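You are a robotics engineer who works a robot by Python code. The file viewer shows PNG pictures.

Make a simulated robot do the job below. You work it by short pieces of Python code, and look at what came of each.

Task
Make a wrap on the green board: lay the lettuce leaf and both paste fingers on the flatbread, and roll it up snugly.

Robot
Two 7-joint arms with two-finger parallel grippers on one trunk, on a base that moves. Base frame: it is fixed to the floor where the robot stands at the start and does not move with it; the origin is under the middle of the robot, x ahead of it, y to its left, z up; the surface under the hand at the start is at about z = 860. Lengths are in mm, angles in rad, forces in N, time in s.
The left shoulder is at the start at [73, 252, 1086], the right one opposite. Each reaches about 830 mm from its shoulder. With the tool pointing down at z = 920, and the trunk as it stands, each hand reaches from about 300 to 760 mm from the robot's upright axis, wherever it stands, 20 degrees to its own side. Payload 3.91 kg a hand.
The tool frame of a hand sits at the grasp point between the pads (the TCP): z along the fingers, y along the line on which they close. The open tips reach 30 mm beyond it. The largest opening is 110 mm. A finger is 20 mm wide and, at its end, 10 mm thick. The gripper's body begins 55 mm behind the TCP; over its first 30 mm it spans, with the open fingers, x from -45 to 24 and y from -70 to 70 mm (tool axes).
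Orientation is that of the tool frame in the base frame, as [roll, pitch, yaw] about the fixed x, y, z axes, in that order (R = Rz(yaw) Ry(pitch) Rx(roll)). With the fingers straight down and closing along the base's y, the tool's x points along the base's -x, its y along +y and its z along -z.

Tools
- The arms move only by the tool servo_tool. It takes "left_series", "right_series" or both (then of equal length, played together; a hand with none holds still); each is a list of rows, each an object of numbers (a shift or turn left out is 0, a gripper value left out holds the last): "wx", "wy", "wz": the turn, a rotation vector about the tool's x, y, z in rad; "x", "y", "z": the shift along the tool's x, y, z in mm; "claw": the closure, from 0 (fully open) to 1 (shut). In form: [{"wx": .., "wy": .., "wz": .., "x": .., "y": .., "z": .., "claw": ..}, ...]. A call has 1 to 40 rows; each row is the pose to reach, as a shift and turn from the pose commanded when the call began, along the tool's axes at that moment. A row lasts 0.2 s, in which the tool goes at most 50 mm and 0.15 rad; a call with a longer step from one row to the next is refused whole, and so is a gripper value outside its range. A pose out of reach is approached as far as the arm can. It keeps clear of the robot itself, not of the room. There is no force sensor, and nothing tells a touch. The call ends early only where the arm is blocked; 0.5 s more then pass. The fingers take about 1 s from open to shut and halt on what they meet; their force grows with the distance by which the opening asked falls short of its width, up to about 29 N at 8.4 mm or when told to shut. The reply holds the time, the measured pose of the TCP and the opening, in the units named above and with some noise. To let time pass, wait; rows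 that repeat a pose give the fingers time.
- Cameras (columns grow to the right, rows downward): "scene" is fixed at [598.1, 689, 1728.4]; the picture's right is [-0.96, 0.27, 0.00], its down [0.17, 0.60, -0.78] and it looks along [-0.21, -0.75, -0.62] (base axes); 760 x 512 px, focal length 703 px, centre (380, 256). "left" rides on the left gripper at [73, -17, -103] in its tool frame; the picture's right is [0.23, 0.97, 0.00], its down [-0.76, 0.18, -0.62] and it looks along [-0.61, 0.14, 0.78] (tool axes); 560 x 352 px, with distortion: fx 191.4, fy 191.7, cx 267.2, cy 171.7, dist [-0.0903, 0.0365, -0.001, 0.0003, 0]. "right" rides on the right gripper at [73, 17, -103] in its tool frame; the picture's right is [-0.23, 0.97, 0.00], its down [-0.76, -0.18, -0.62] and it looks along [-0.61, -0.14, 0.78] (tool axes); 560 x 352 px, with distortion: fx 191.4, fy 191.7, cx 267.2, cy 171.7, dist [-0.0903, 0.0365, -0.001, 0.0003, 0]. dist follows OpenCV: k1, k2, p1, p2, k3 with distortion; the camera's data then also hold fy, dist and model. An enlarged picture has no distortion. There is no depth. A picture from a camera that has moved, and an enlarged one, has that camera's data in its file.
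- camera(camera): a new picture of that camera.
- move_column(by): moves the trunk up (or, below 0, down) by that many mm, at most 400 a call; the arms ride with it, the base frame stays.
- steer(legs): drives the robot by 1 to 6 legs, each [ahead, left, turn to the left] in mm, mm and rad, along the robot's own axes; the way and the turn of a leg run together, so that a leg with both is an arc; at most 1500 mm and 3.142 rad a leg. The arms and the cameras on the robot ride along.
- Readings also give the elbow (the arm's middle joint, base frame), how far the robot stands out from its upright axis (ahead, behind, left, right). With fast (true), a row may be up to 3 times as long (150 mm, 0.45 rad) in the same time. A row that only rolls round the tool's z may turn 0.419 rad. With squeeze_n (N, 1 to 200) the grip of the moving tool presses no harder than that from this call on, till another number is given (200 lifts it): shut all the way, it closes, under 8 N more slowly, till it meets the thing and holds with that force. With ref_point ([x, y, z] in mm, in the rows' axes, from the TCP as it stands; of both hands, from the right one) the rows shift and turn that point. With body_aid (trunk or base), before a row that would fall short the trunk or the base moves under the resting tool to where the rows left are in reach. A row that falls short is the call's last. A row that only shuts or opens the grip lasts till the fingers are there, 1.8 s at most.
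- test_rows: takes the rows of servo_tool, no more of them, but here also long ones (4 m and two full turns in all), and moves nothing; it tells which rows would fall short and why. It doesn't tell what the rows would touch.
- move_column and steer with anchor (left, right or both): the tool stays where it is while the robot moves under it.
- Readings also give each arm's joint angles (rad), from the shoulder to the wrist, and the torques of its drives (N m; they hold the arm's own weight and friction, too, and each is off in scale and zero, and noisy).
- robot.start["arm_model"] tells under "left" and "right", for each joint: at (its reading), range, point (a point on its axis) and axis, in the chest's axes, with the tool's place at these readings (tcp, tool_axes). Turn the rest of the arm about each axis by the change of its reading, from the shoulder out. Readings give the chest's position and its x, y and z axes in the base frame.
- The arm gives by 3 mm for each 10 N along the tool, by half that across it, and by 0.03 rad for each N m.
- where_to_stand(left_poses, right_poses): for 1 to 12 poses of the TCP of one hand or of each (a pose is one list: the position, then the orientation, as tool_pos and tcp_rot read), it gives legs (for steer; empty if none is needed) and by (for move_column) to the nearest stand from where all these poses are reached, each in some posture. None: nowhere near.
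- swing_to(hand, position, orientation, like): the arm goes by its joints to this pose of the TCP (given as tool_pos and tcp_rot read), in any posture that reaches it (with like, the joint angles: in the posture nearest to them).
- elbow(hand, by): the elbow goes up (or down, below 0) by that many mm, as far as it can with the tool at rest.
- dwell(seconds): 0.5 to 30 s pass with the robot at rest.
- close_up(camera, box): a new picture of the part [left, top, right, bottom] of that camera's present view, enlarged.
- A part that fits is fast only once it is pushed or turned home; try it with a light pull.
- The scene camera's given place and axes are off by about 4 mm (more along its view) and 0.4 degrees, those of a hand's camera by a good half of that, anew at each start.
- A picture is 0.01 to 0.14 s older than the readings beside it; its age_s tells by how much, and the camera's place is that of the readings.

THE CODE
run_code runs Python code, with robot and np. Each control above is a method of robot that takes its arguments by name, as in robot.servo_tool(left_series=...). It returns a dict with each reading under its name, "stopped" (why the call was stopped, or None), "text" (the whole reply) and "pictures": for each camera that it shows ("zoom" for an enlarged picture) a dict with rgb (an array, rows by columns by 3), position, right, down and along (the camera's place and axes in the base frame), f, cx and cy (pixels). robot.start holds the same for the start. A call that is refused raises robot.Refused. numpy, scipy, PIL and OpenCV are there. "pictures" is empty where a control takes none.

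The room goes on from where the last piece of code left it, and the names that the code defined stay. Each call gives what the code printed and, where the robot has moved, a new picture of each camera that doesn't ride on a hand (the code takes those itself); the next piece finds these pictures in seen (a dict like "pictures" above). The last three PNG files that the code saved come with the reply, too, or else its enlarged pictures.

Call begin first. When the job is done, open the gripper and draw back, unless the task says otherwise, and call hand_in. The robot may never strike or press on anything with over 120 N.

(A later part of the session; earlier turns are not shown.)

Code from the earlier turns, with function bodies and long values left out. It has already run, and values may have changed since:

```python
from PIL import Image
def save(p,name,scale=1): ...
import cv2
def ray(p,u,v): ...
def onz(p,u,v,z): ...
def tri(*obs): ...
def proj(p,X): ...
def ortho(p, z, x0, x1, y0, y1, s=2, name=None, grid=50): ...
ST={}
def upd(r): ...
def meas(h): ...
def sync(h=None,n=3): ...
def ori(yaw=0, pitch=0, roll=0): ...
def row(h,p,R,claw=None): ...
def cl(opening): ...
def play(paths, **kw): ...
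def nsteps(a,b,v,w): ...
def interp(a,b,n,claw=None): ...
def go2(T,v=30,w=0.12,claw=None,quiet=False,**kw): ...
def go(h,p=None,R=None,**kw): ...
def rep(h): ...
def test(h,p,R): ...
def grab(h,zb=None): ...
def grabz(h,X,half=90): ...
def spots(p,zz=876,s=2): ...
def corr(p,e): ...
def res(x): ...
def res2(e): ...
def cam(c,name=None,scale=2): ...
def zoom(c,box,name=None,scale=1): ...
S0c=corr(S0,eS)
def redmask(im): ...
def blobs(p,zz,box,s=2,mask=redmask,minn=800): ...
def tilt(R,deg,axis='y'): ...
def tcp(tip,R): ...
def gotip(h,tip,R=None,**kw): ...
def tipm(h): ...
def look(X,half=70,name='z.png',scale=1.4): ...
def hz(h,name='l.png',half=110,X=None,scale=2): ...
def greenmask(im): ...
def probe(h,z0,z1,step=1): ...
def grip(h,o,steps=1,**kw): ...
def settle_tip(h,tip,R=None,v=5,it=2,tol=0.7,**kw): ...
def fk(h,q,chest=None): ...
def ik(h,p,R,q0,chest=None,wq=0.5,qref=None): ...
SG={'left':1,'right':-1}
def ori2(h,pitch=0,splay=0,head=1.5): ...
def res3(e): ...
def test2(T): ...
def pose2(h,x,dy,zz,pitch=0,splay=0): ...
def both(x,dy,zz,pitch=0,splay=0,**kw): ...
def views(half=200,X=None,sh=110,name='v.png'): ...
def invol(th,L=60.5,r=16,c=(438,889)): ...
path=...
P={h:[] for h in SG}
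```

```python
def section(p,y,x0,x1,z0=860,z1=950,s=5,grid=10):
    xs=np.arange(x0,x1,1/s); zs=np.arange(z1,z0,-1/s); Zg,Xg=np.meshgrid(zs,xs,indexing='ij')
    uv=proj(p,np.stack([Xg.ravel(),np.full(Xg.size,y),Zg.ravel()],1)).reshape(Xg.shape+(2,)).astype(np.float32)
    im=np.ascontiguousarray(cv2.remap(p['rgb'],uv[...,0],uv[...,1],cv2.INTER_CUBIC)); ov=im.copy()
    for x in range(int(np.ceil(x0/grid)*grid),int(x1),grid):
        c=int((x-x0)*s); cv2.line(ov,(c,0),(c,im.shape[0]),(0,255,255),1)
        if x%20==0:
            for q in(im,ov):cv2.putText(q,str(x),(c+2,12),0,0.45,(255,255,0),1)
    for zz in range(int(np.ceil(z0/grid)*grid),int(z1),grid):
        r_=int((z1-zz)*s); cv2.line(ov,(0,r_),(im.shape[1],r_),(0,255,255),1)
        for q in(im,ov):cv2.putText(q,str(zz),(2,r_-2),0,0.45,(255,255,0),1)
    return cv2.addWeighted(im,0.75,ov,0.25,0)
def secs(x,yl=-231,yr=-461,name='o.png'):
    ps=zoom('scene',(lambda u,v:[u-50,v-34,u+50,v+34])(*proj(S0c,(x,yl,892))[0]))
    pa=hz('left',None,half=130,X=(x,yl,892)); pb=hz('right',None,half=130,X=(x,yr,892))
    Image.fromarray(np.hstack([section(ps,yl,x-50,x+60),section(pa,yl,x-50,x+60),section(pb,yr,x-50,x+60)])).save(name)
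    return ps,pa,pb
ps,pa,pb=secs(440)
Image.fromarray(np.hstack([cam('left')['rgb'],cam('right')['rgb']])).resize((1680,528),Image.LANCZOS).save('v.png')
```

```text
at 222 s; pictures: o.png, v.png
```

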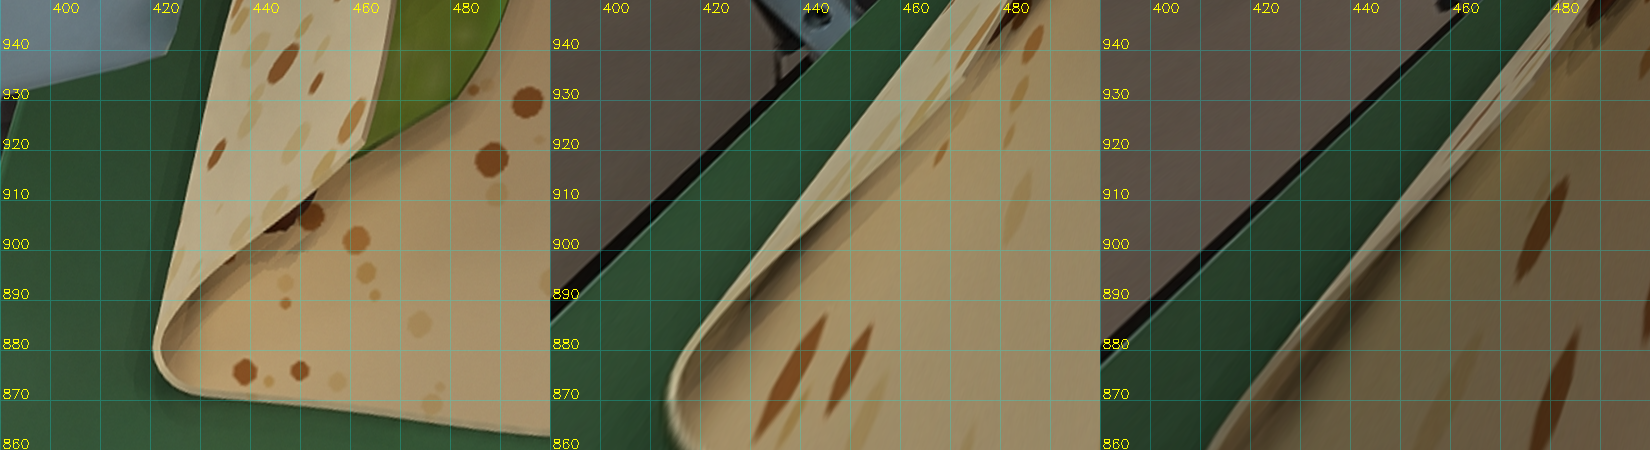

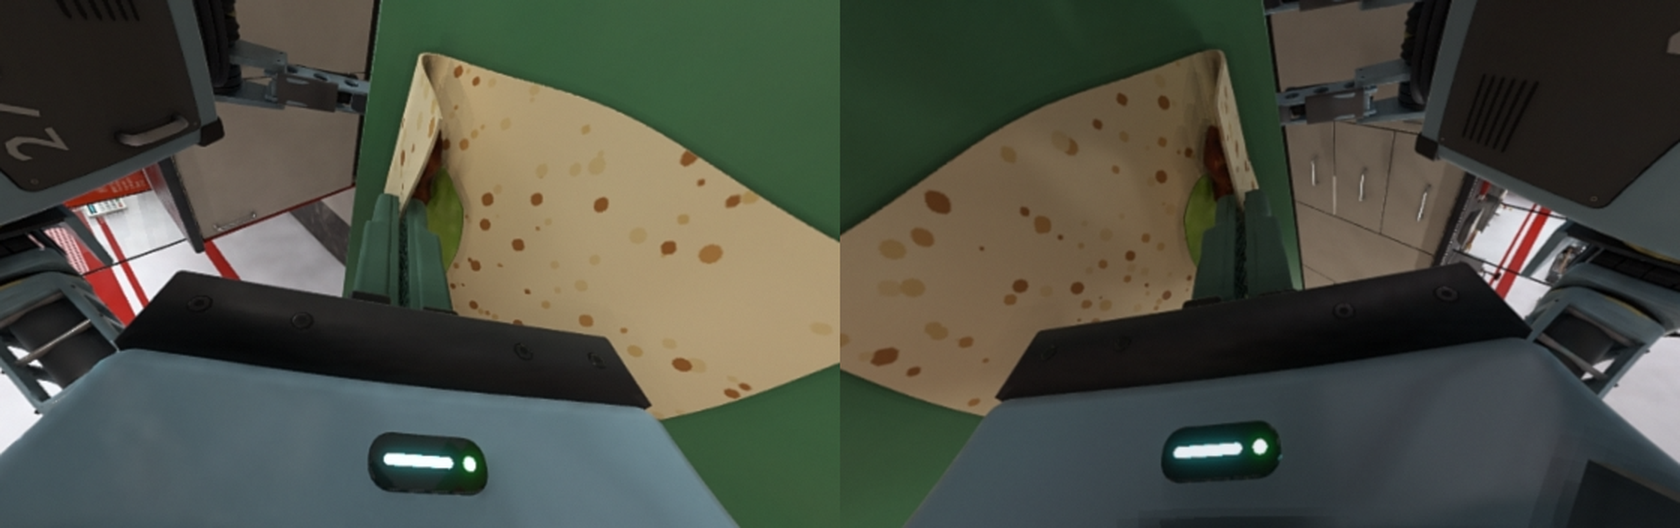

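```python
both(460,54.5,906,42,8,v=2,quiet=True)
both(463,54.5,900,42,8,v=2)
def one(h,x,dy,zz,pitch=0,splay=8,**kw): return go(h,*pose2(h,x,dy,zz,pitch,splay),**kw)
grip('left',16,2)
one('left',480,54.5,916,42,v=4)
one('left',475,60,945,10,v=8,w=0.08,claw=cl(56))
a,b,s=views(half=130,X=(440,-345,890),sh=80)
ps,pa,pb=secs(440)
```

```text
left pos [ 481.9 -287.9  921.7] err [ 0.56 -1.09 -0.38] rot err [-0.4  -0.18  0.14] open 2.0
right pos [ 485.4 -403.3  921.1] err [ 0.99  0.85 -0.98] rot err [-0.06 -0.3   0.11] open 2.8
left pos [ 481.8 -288.1  921.8] err [ 0.46 -1.29 -0.28] rot err [-0.4  -0.18  0.14] open 16.0
left pos [ 499.1 -286.9  938.5] err [ 0.76 -0.09  0.42] rot err [-0.28 -0.22 -0.14] open 16.0
left pos [ 478.7 -282.7  975.7] err [ 0.22 -1.01  1.44] rot err [-0.42 -0.17 -0.06] open 56.1
at 229 s; pictures: scene, v.png, z.png, o.png
```

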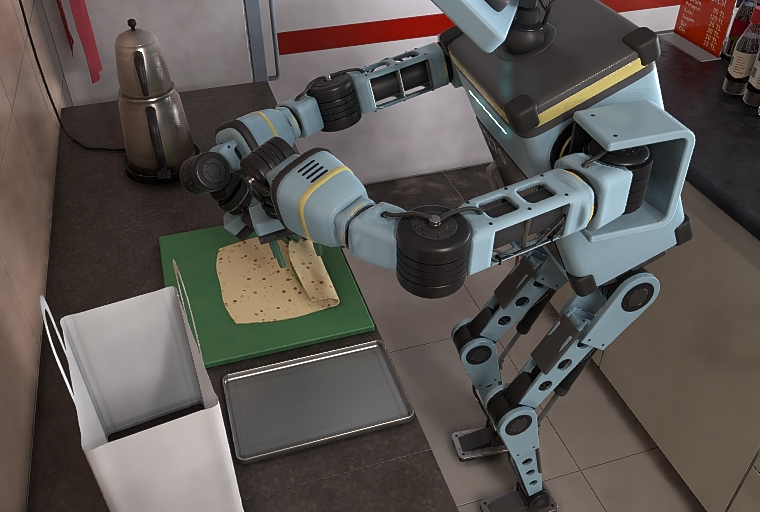

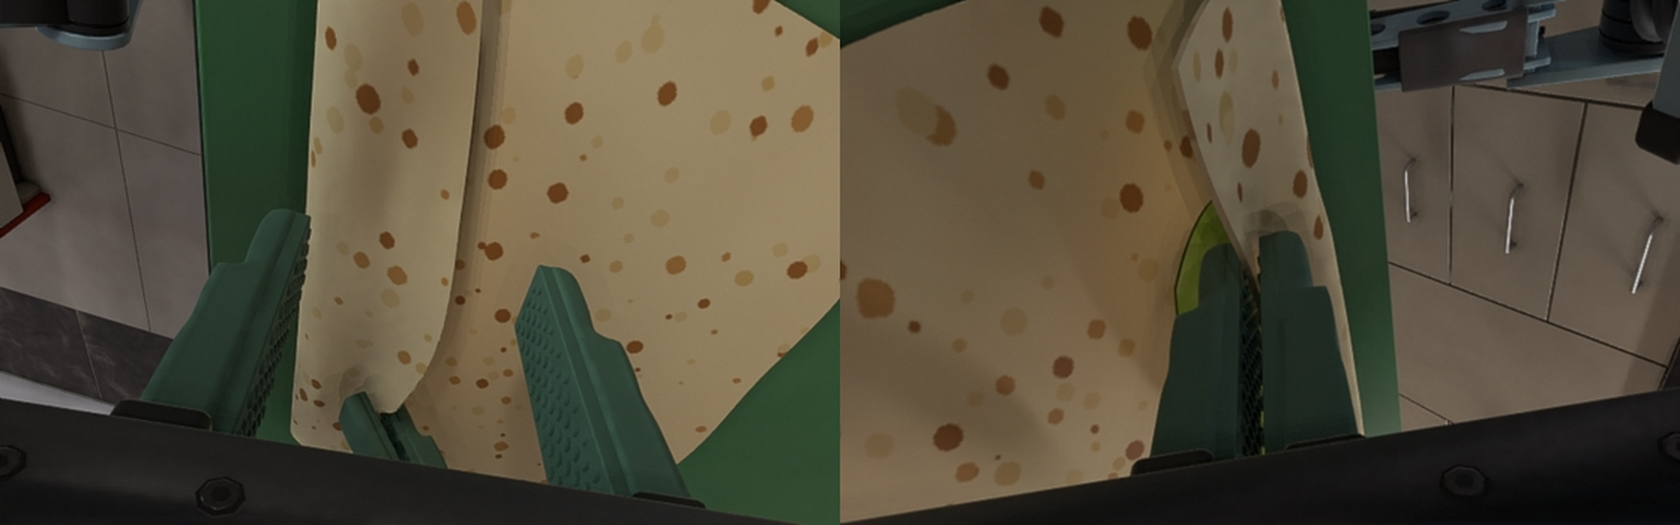

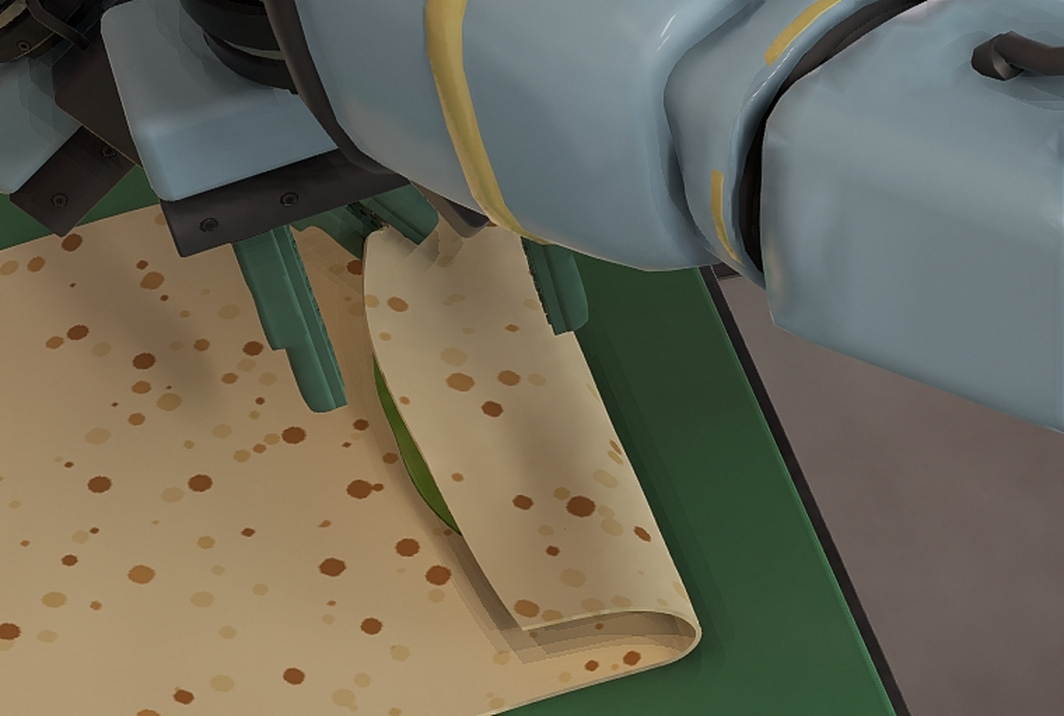

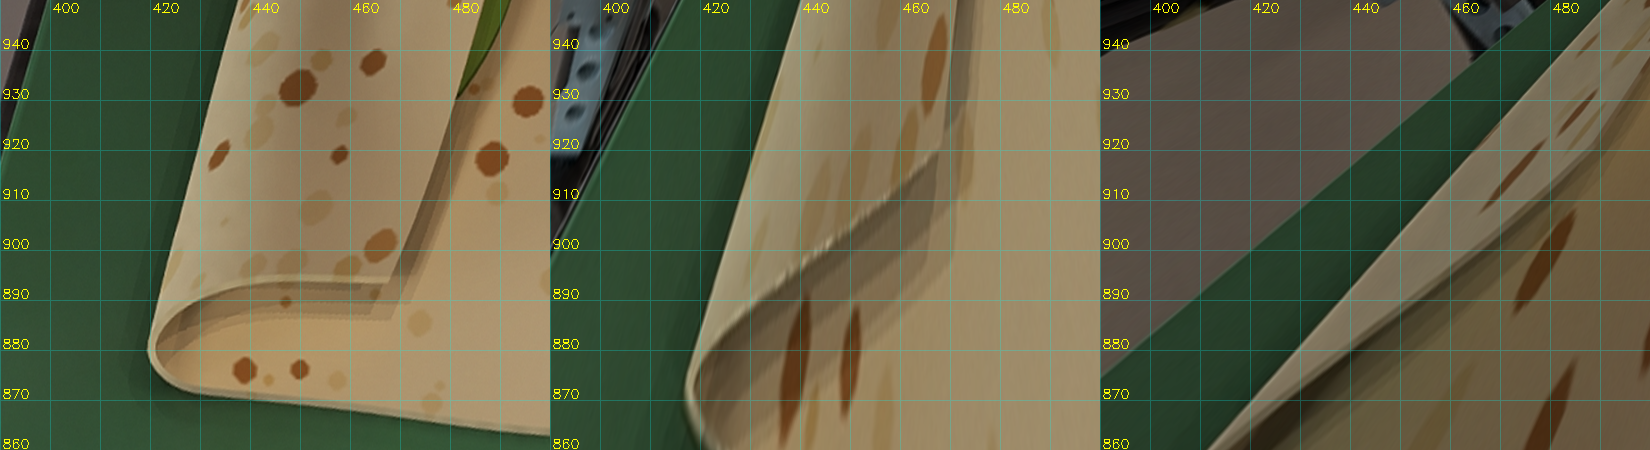

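```python
one('left',439,52,925,0,v=10,w=0.06,claw=cl(48))
one('left',439,52,897,0,v=4)
grip('right',16,2)
one('right',480,54.5,916,42,v=4)
one('right',470,58,940,10,v=8,w=0.08,claw=cl(48))
one('right',439,52,920,0,v=10,w=0.06)
a,b,s=views(half=130,X=(440,-345,890),sh=80)
Image.fromarray(np.hstack([ortho(p,890,390,510,-480,-210,3,grid=20) for p in (a,b)])).save('o.png')
```

```text
left pos [ 438.4 -290.4  955.7] err [ 0.87 -0.57  0.99] rot err [-0.25 -0.21 -0.2 ] open 49.6
left pos [ 437.5 -290.7  926.9] err [-0.03 -0.87  0.19] rot err [-0.13 -0.15 -0.15] open 48.0
right pos [ 486.  -403.5  920.4] err [ 1.59  0.65 -1.68] rot err [-0.06 -0.41 -0.08] open 15.5
right pos [ 502.9 -403.5  938. ] err [ 1.49  0.65 -0.08] rot err [ 0.23 -0.38  0.21] open 15.5
right pos [ 477.3 -406.6  969.6] err [0.51 1.44 0.34] rot err [ 0.26 -0.26  0.08] open 47.6
right pos [ 441.7 -403.4  949.3] err [ 1.23 -1.23 -0.41] rot err [ 0.03 -0.37  0.1 ] open 47.6
at 240 s; pictures: scene, v.png, z.png, o.png
```

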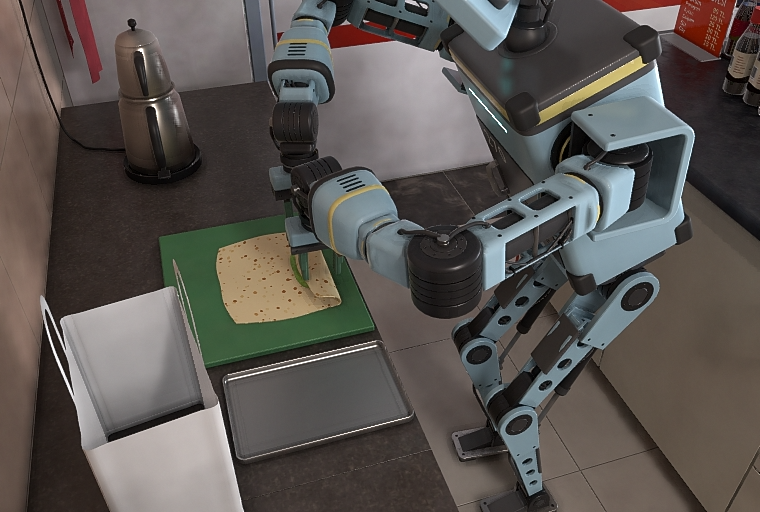

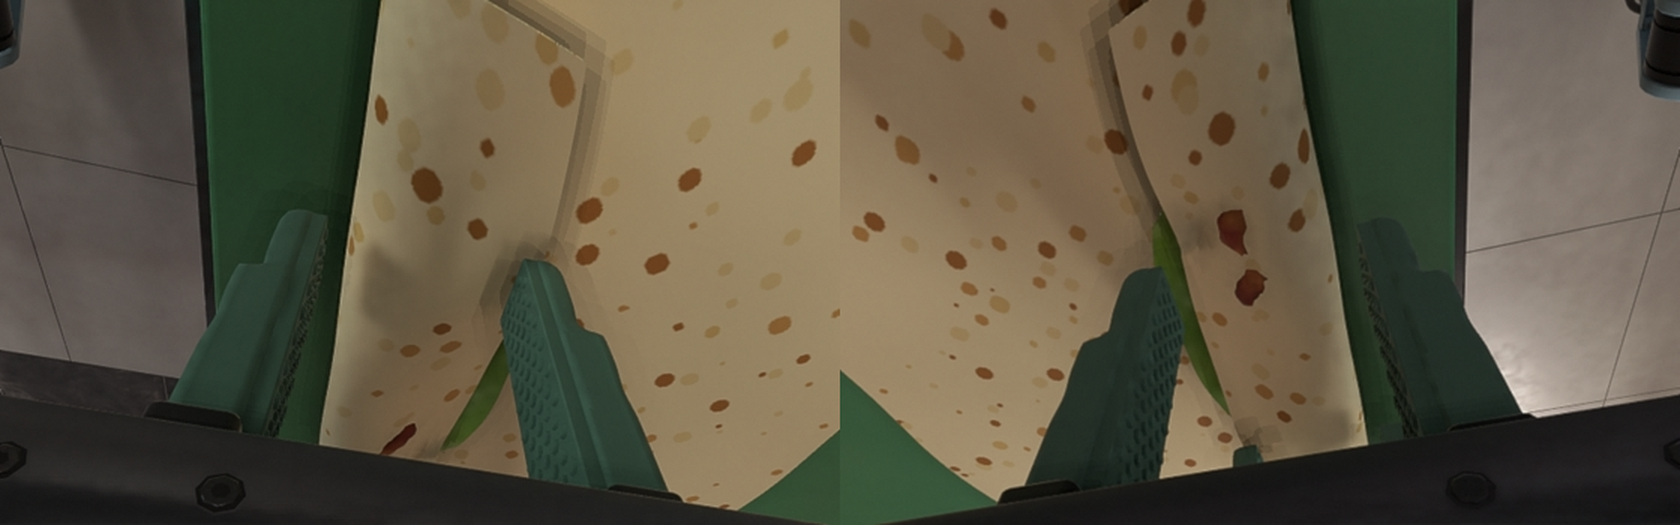

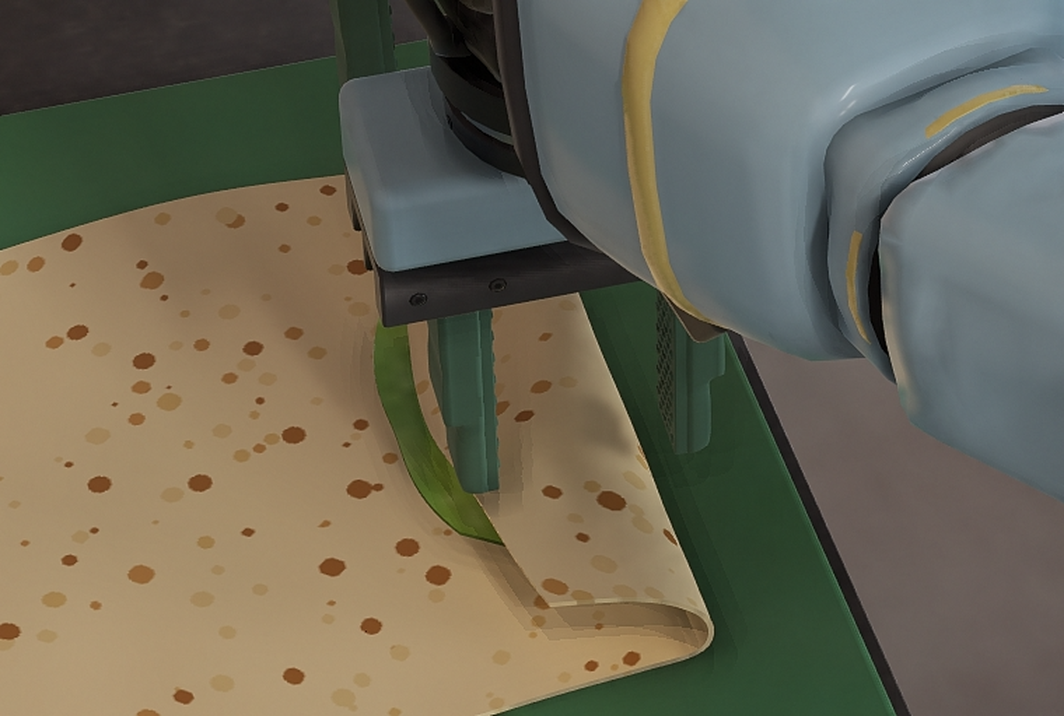

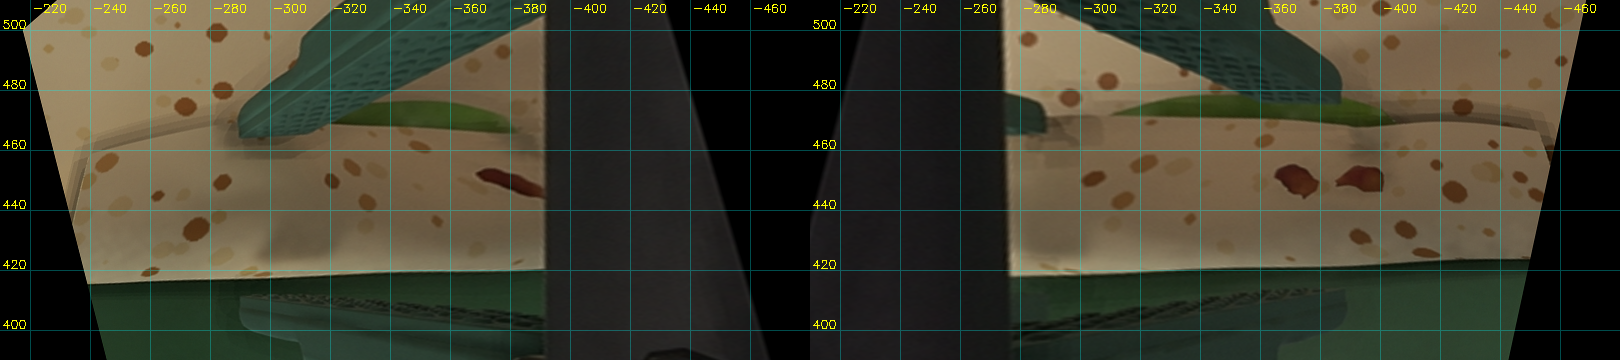

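```python
b=hz('right','r.png',half=50,X=(450,-385,895))
a=hz('left','l.png',half=50,X=(450,-385,895))
print(ST['right_joint angles'],ST['right_elbow'],ST['left_joint angles'],ST['left_elbow'])
ps,pa,pb=secs(440)
```

```text
[2.405, 0.323, -2.159, 1.737, 1.974, -0.956, -0.415] [315.6, -679.7, 1269.5] [1.916, 0.45, -1.595, 1.745, 1.52, -1.382, -0.255] [324.9, 22.6, 1131.1]
at 240 s; pictures: r.png, l.png, o.png
```

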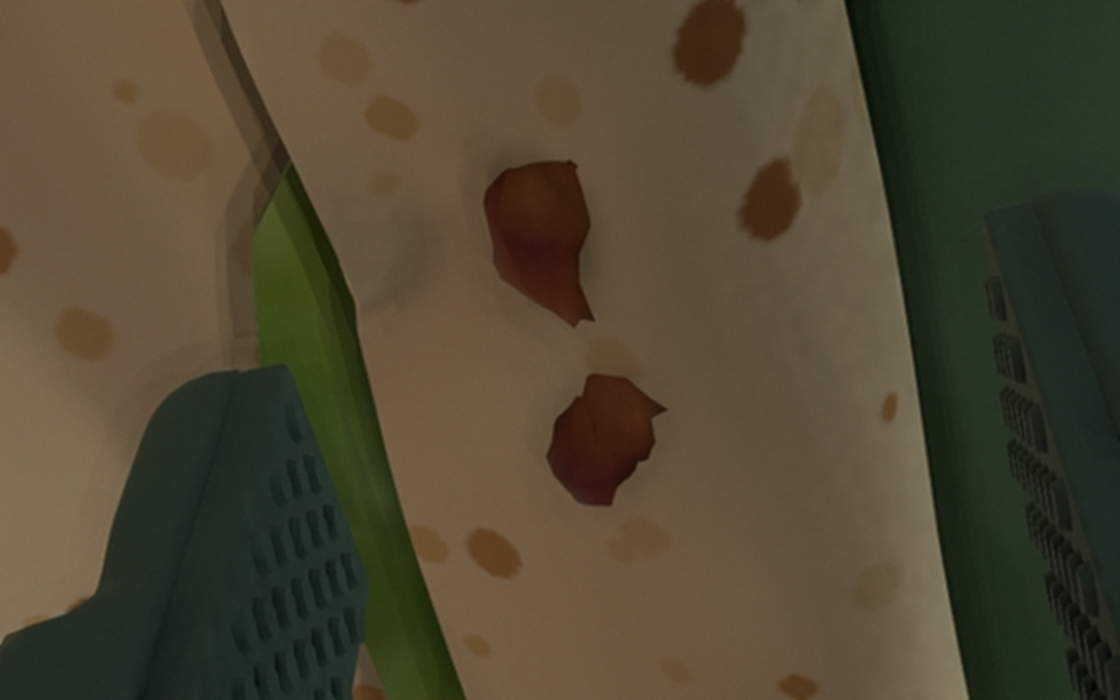

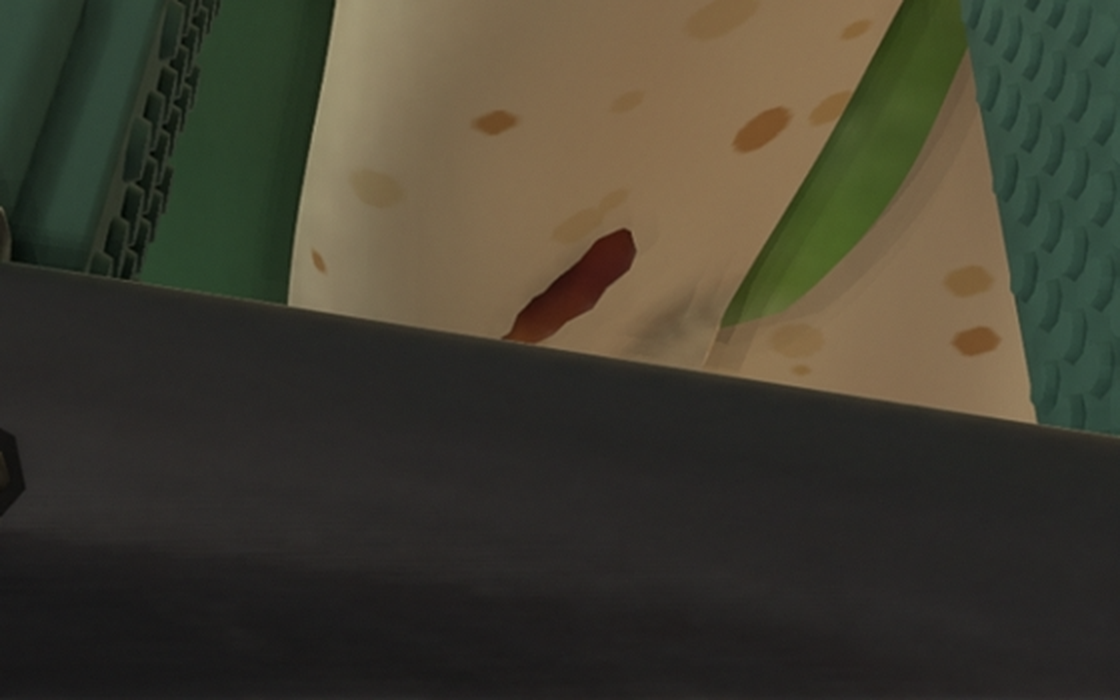

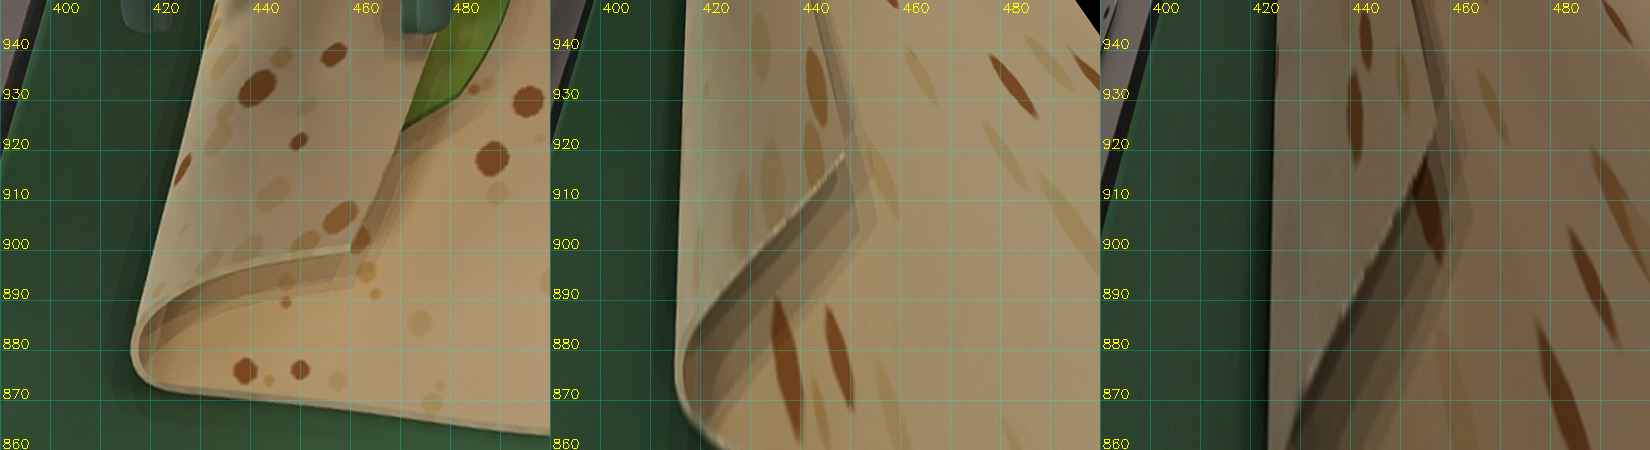

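```python
print(tri((b,600/2,440/2),(a,590/2,275/2)), tri((b,600/2,502/2),(a,628/2,232/2)))
print(tri((b,492/2,552/2),(a,762/2,128/2)),tri((b,492/2,552/2),(a,575/2,225/2)))
print(onz(b,540/2,230/2,899),onz(b,600/2,440/2,899))
a2,b2,s2=views(half=130,X=(440,-345,890),sh=80)
for n,us,ul in [('big',(611,500),(427,185)),('m',(552,492),(477,229)),('s',(582,538),(487,148)),('corner',(554,587),(562,87)),('p1',(524,416),(410,351)),('p2',(541,386),(392,380))]:
    print(n,tri((s2,us[0]/1.4,us[1]/1.4),(a2,ul[0]/1.5,ul[1]/1.5)))
```

```text
(array([ 449.9, -373.9,  892.5]), [0.1, 0.1]) (array([ 451.8, -366.4,  892. ]), [0.4, 0.4])
(array([ 463.9, -356.5,  884.2]), [0.6, 0.6]) (array([ 454.3, -366.1,  894.3]), [7.7, 7.7])
[ 449.   -400.17  899.  ] [ 448.82 -378.83  899.  ]
big (array([ 433.6, -271.5,  897.2]), [0.7, 0.7])
m (array([ 448.3, -280.6,  896.2]), [0.5, 0.5])
s (array([ 444.3, -260.4,  895.5]), [0.6, 0.6])
corner (array([ 455.4, -244.7,  893.9]), [0.7, 0.7])
p1 (array([ 445.2, -347.6,  872.3]), [2.3, 2.3])
p2 (array([ 439.8, -346.9,  885.2]), [4.2, 4.2])
at 240 s; pictures: v.png, z.png
```

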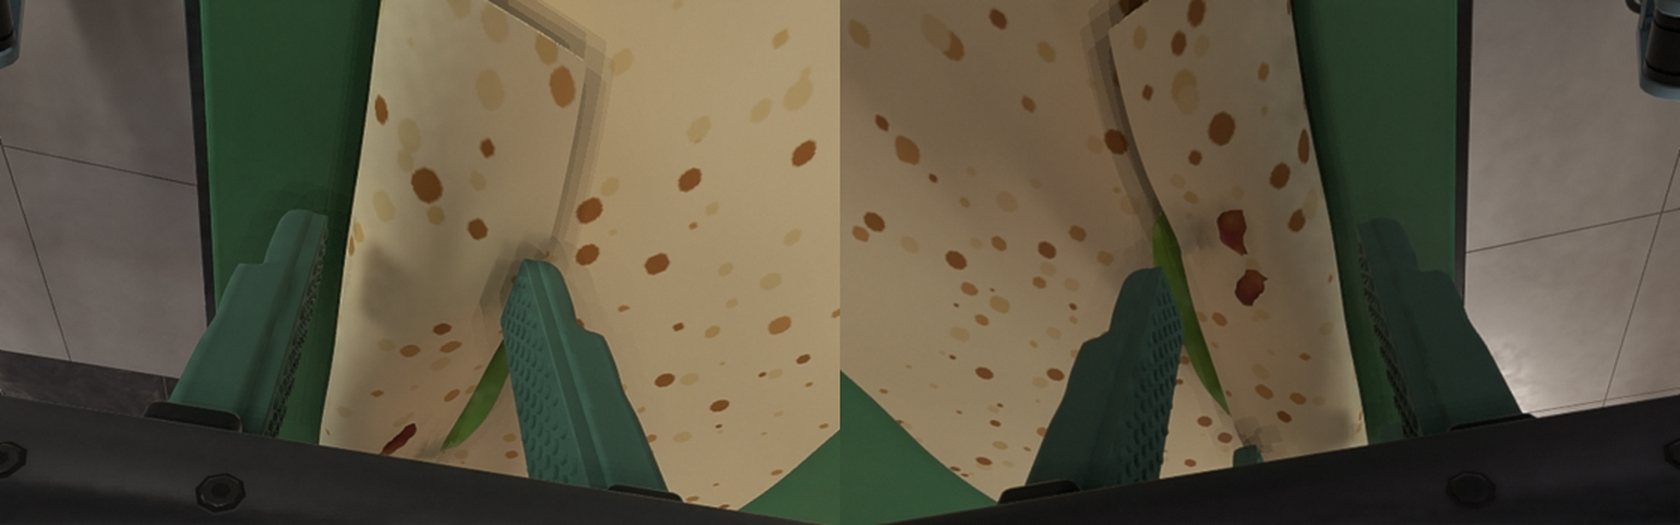

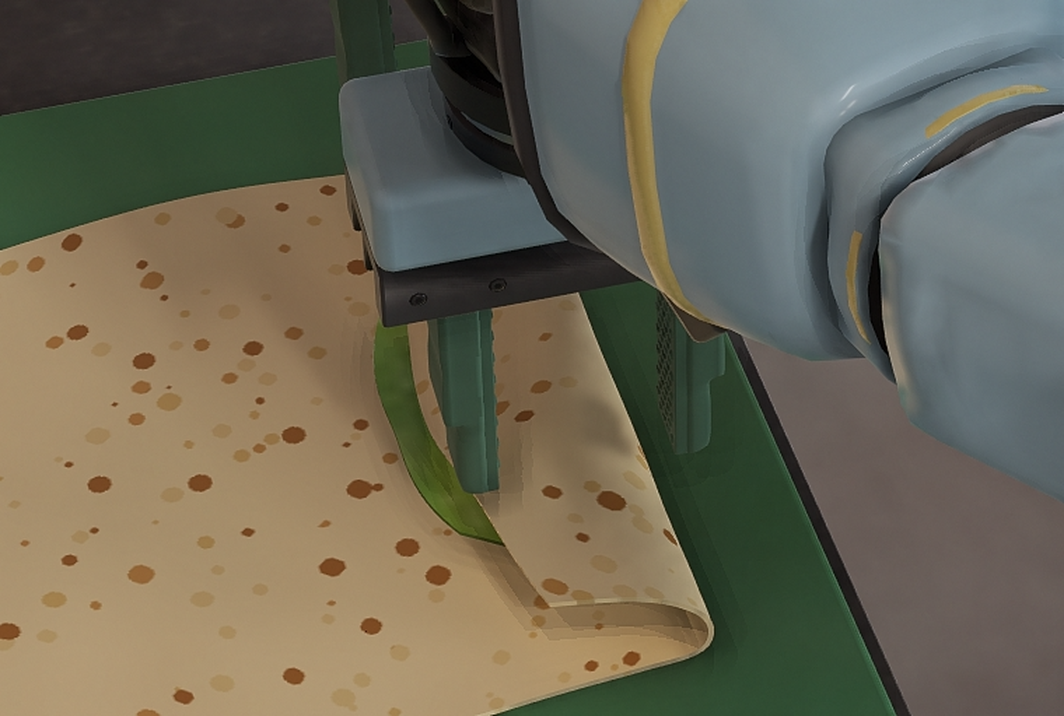

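```python
both(437.5,50,897,0,8,v=5,claw=cl(49),quiet=True)
both(437.5,50,880,0,8,v=2.5)
a,b,s=views(half=110,X=(440,-300,890),sh=60)
ps,pa,pb=secs(440)
```

```text
left pos [ 436.5 -291.   908.8] err [ 0.42  0.83 -0.91] rot err [-0.13 -0.09 -0.22] open 48.9
right pos [ 438.3 -399.7  909.7] err [-0.62  0.47 -0.01] rot err [ 0.03 -0.32  0.16] open 48.7
at 243 s; pictures: scene, v.png, z.png, o.png
```

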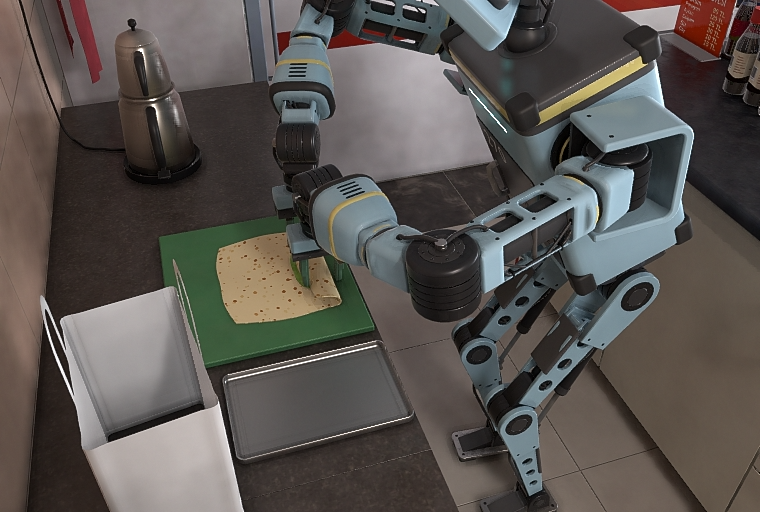

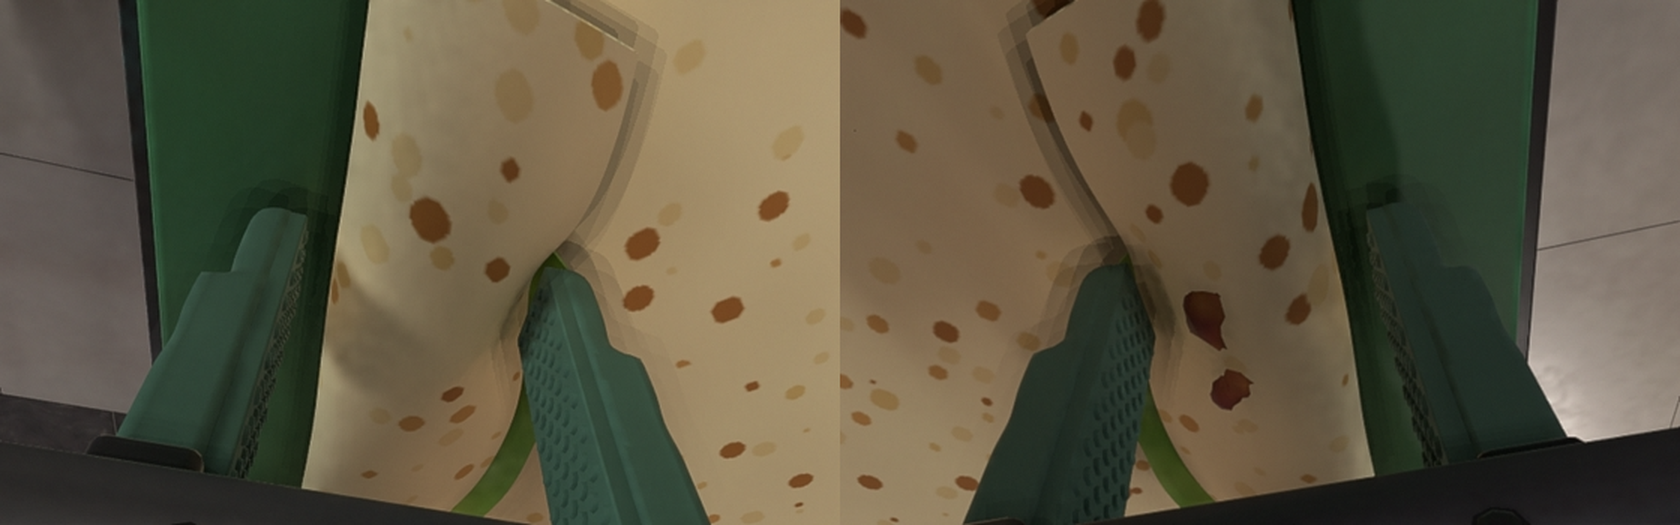

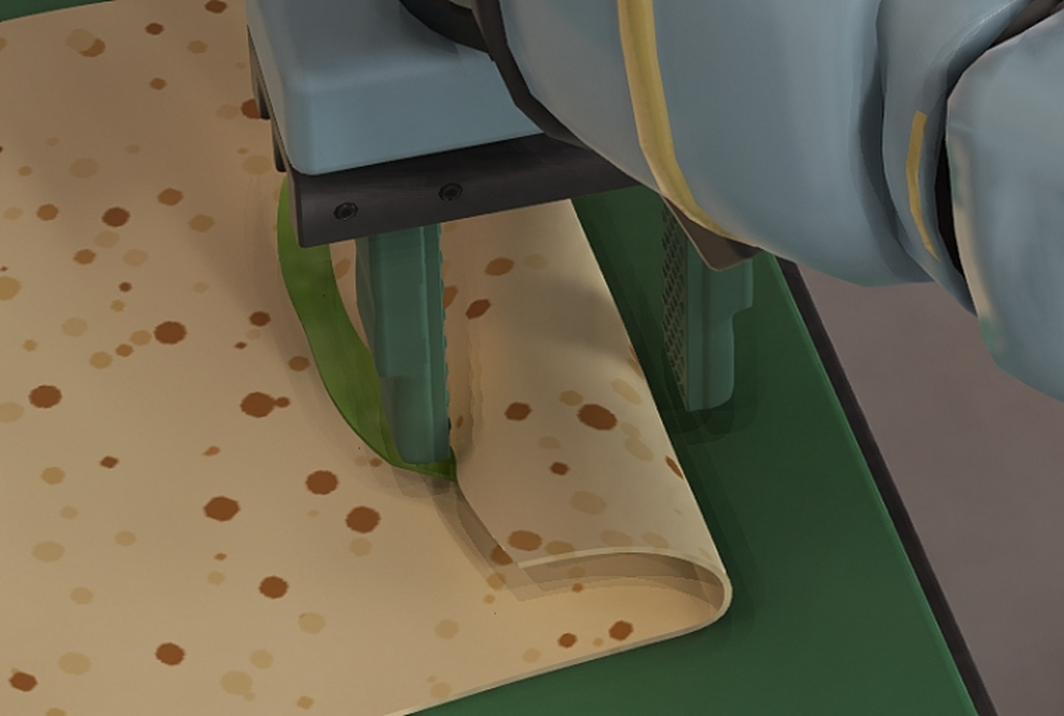

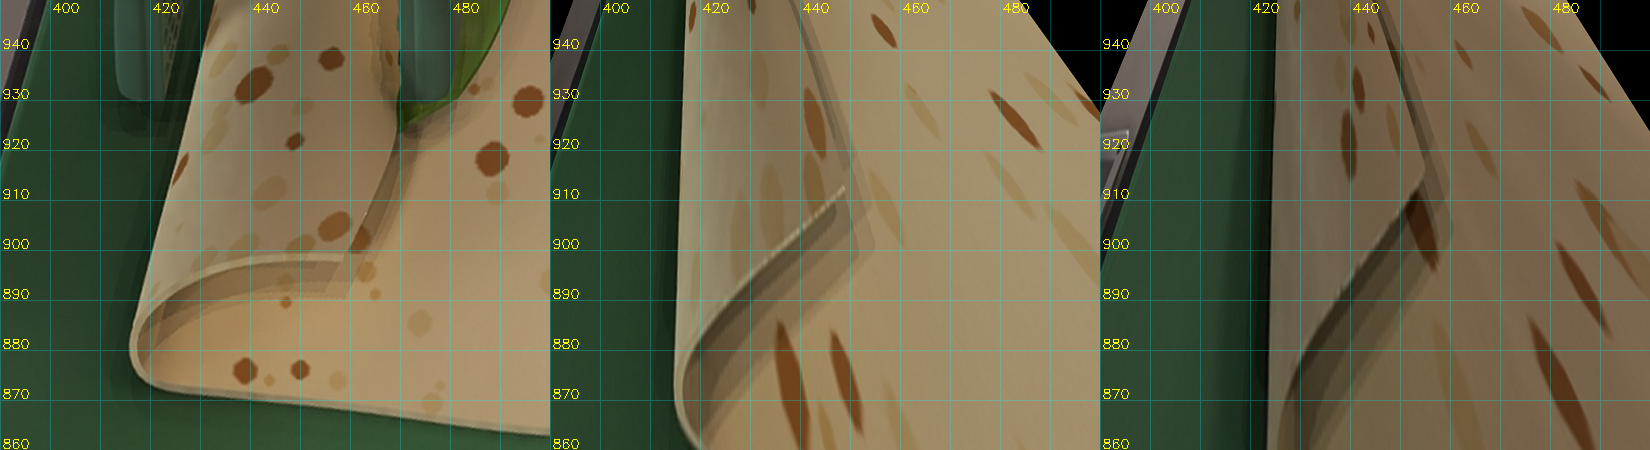

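```python
both(438,50,878,0,8,v=2,quiet=True)
grip(['left','right'],38,3,squeeze_n=4)
go2({h:(None,None) for h in SG},claw=cl(18))
upd(robot.dwell(seconds=0.5))
a,b,s=views(half=110,X=(440,-300,890),sh=60)
ps,pa,pb=secs(440)
```

```text
left pos [ 436.3 -292.5  907.7] err [-0.28 -0.67 -0.01] rot err [-0.13 -0.21 -0.2 ] open 35.9
right pos [ 441.6 -398.7  907.3] err [ 2.18  1.47 -0.41] rot err [ 0.15 -0.43  0.03] open 37.0
left pos [ 436.3 -292.5  908. ] err [-0.28 -0.67  0.29] rot err [-0.3  -0.15 -0.15] open 30.9
right pos [ 440.7 -399.5  908.4] err [1.28 0.67 0.69] rot err [ 0.26 -0.42  0.03] open 30.5
at 247 s; pictures: scene, v.png, z.png, o.png
```

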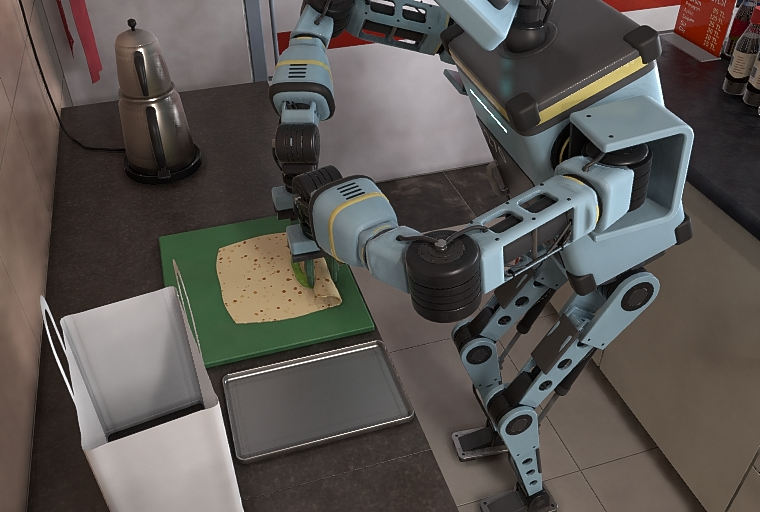

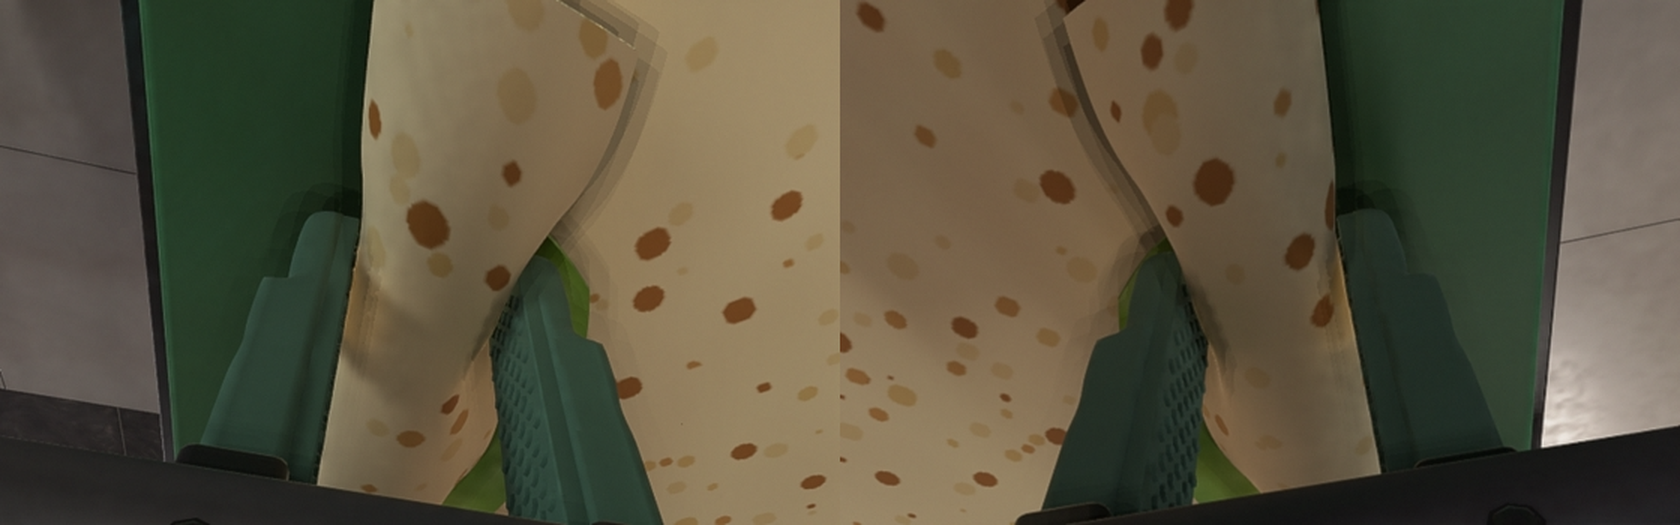

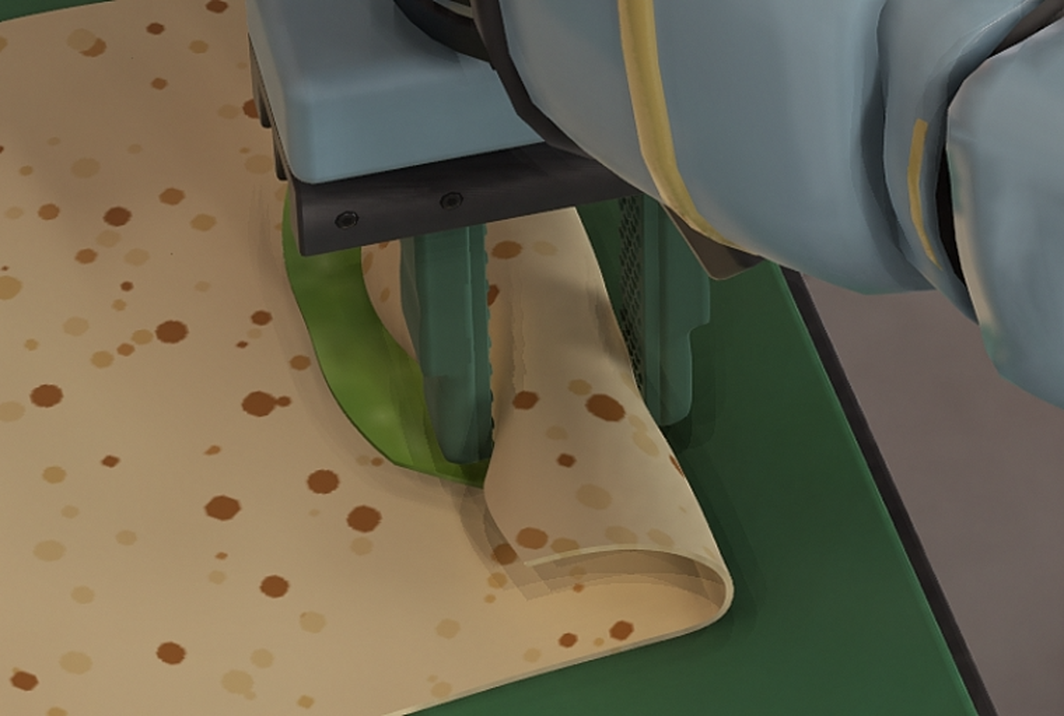

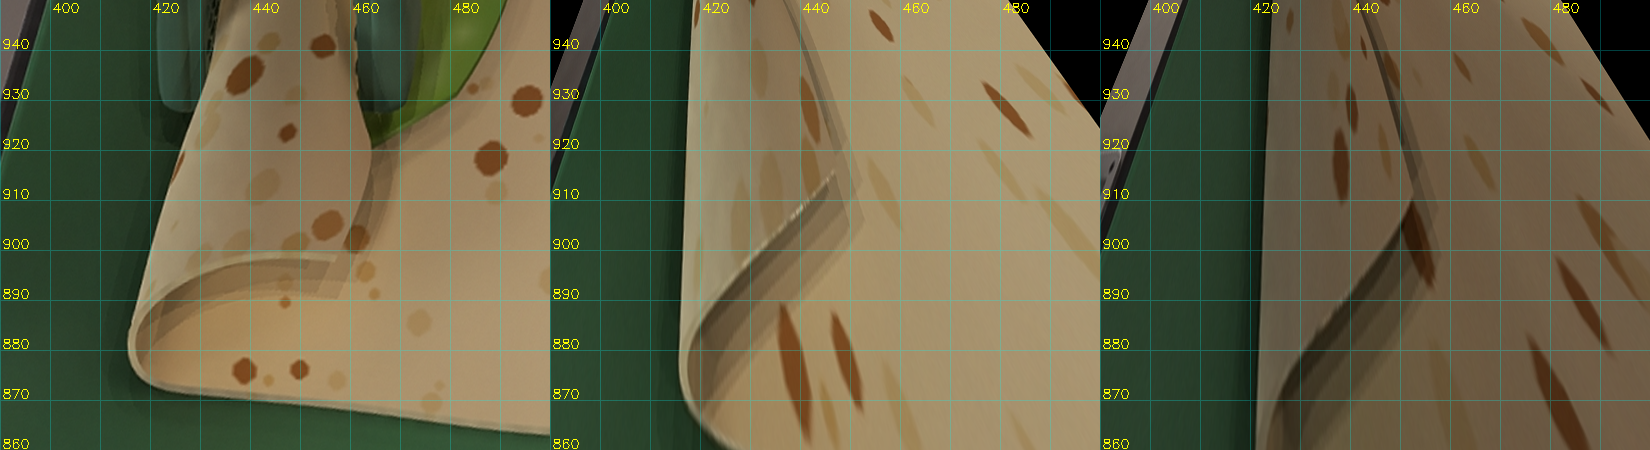

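```python
DY=50;SPL=8
def poseC(h,cx,cz,pitch,depth,dy=None,splay=None):
    # bundle centre (cx,cz); the tips reach 'depth' past it
    p=np.radians(pitch)
    return pose2(h,cx-depth*np.sin(p),DY if dy is None else dy,cz-depth*np.cos(p),pitch,SPL if splay is None else splay)
def lift_needed(pitch,half,depth):
    p=np.radians(abs(pitch)); return (half+10)*np.sin(p)+(depth+1.4)*np.cos(p)
def trial(P): return robot.test_rows(**{h+'_series':[row(h,*q) for q in P[h][:40]] for h in P})['text']
P={h:[] for h in SG}
for pt in np.linspace(0,54,19)[1:]:
    cz=max(886,877.5+lift_needed(pt,15.5,8)); cx=438+8*pt/54
    for h in SG: P[h].append((*poseC(h,cx,cz,pt,8),None))
print(trial(P))
play({h:P[h][:10] for h in SG})
for h in SG: rep(h)
a,b,s=views(half=110,X=(440,-300,890),sh=60)
ps,pa,pb=secs(440)
```

```text
every row is in reach
left pos [ 452.  -291.9  915.5] err [ 0.13 -0.46 -1.69] rot err [-0.14  0.14 -0.03] open 30.6
right pos [ 455.7 -398.9  917.6] err [0.99 0.88 0.41] rot err [ 0.24 -0.08 -0.02] open 30.9
at 249 s; pictures: scene, v.png, z.png, o.png
```

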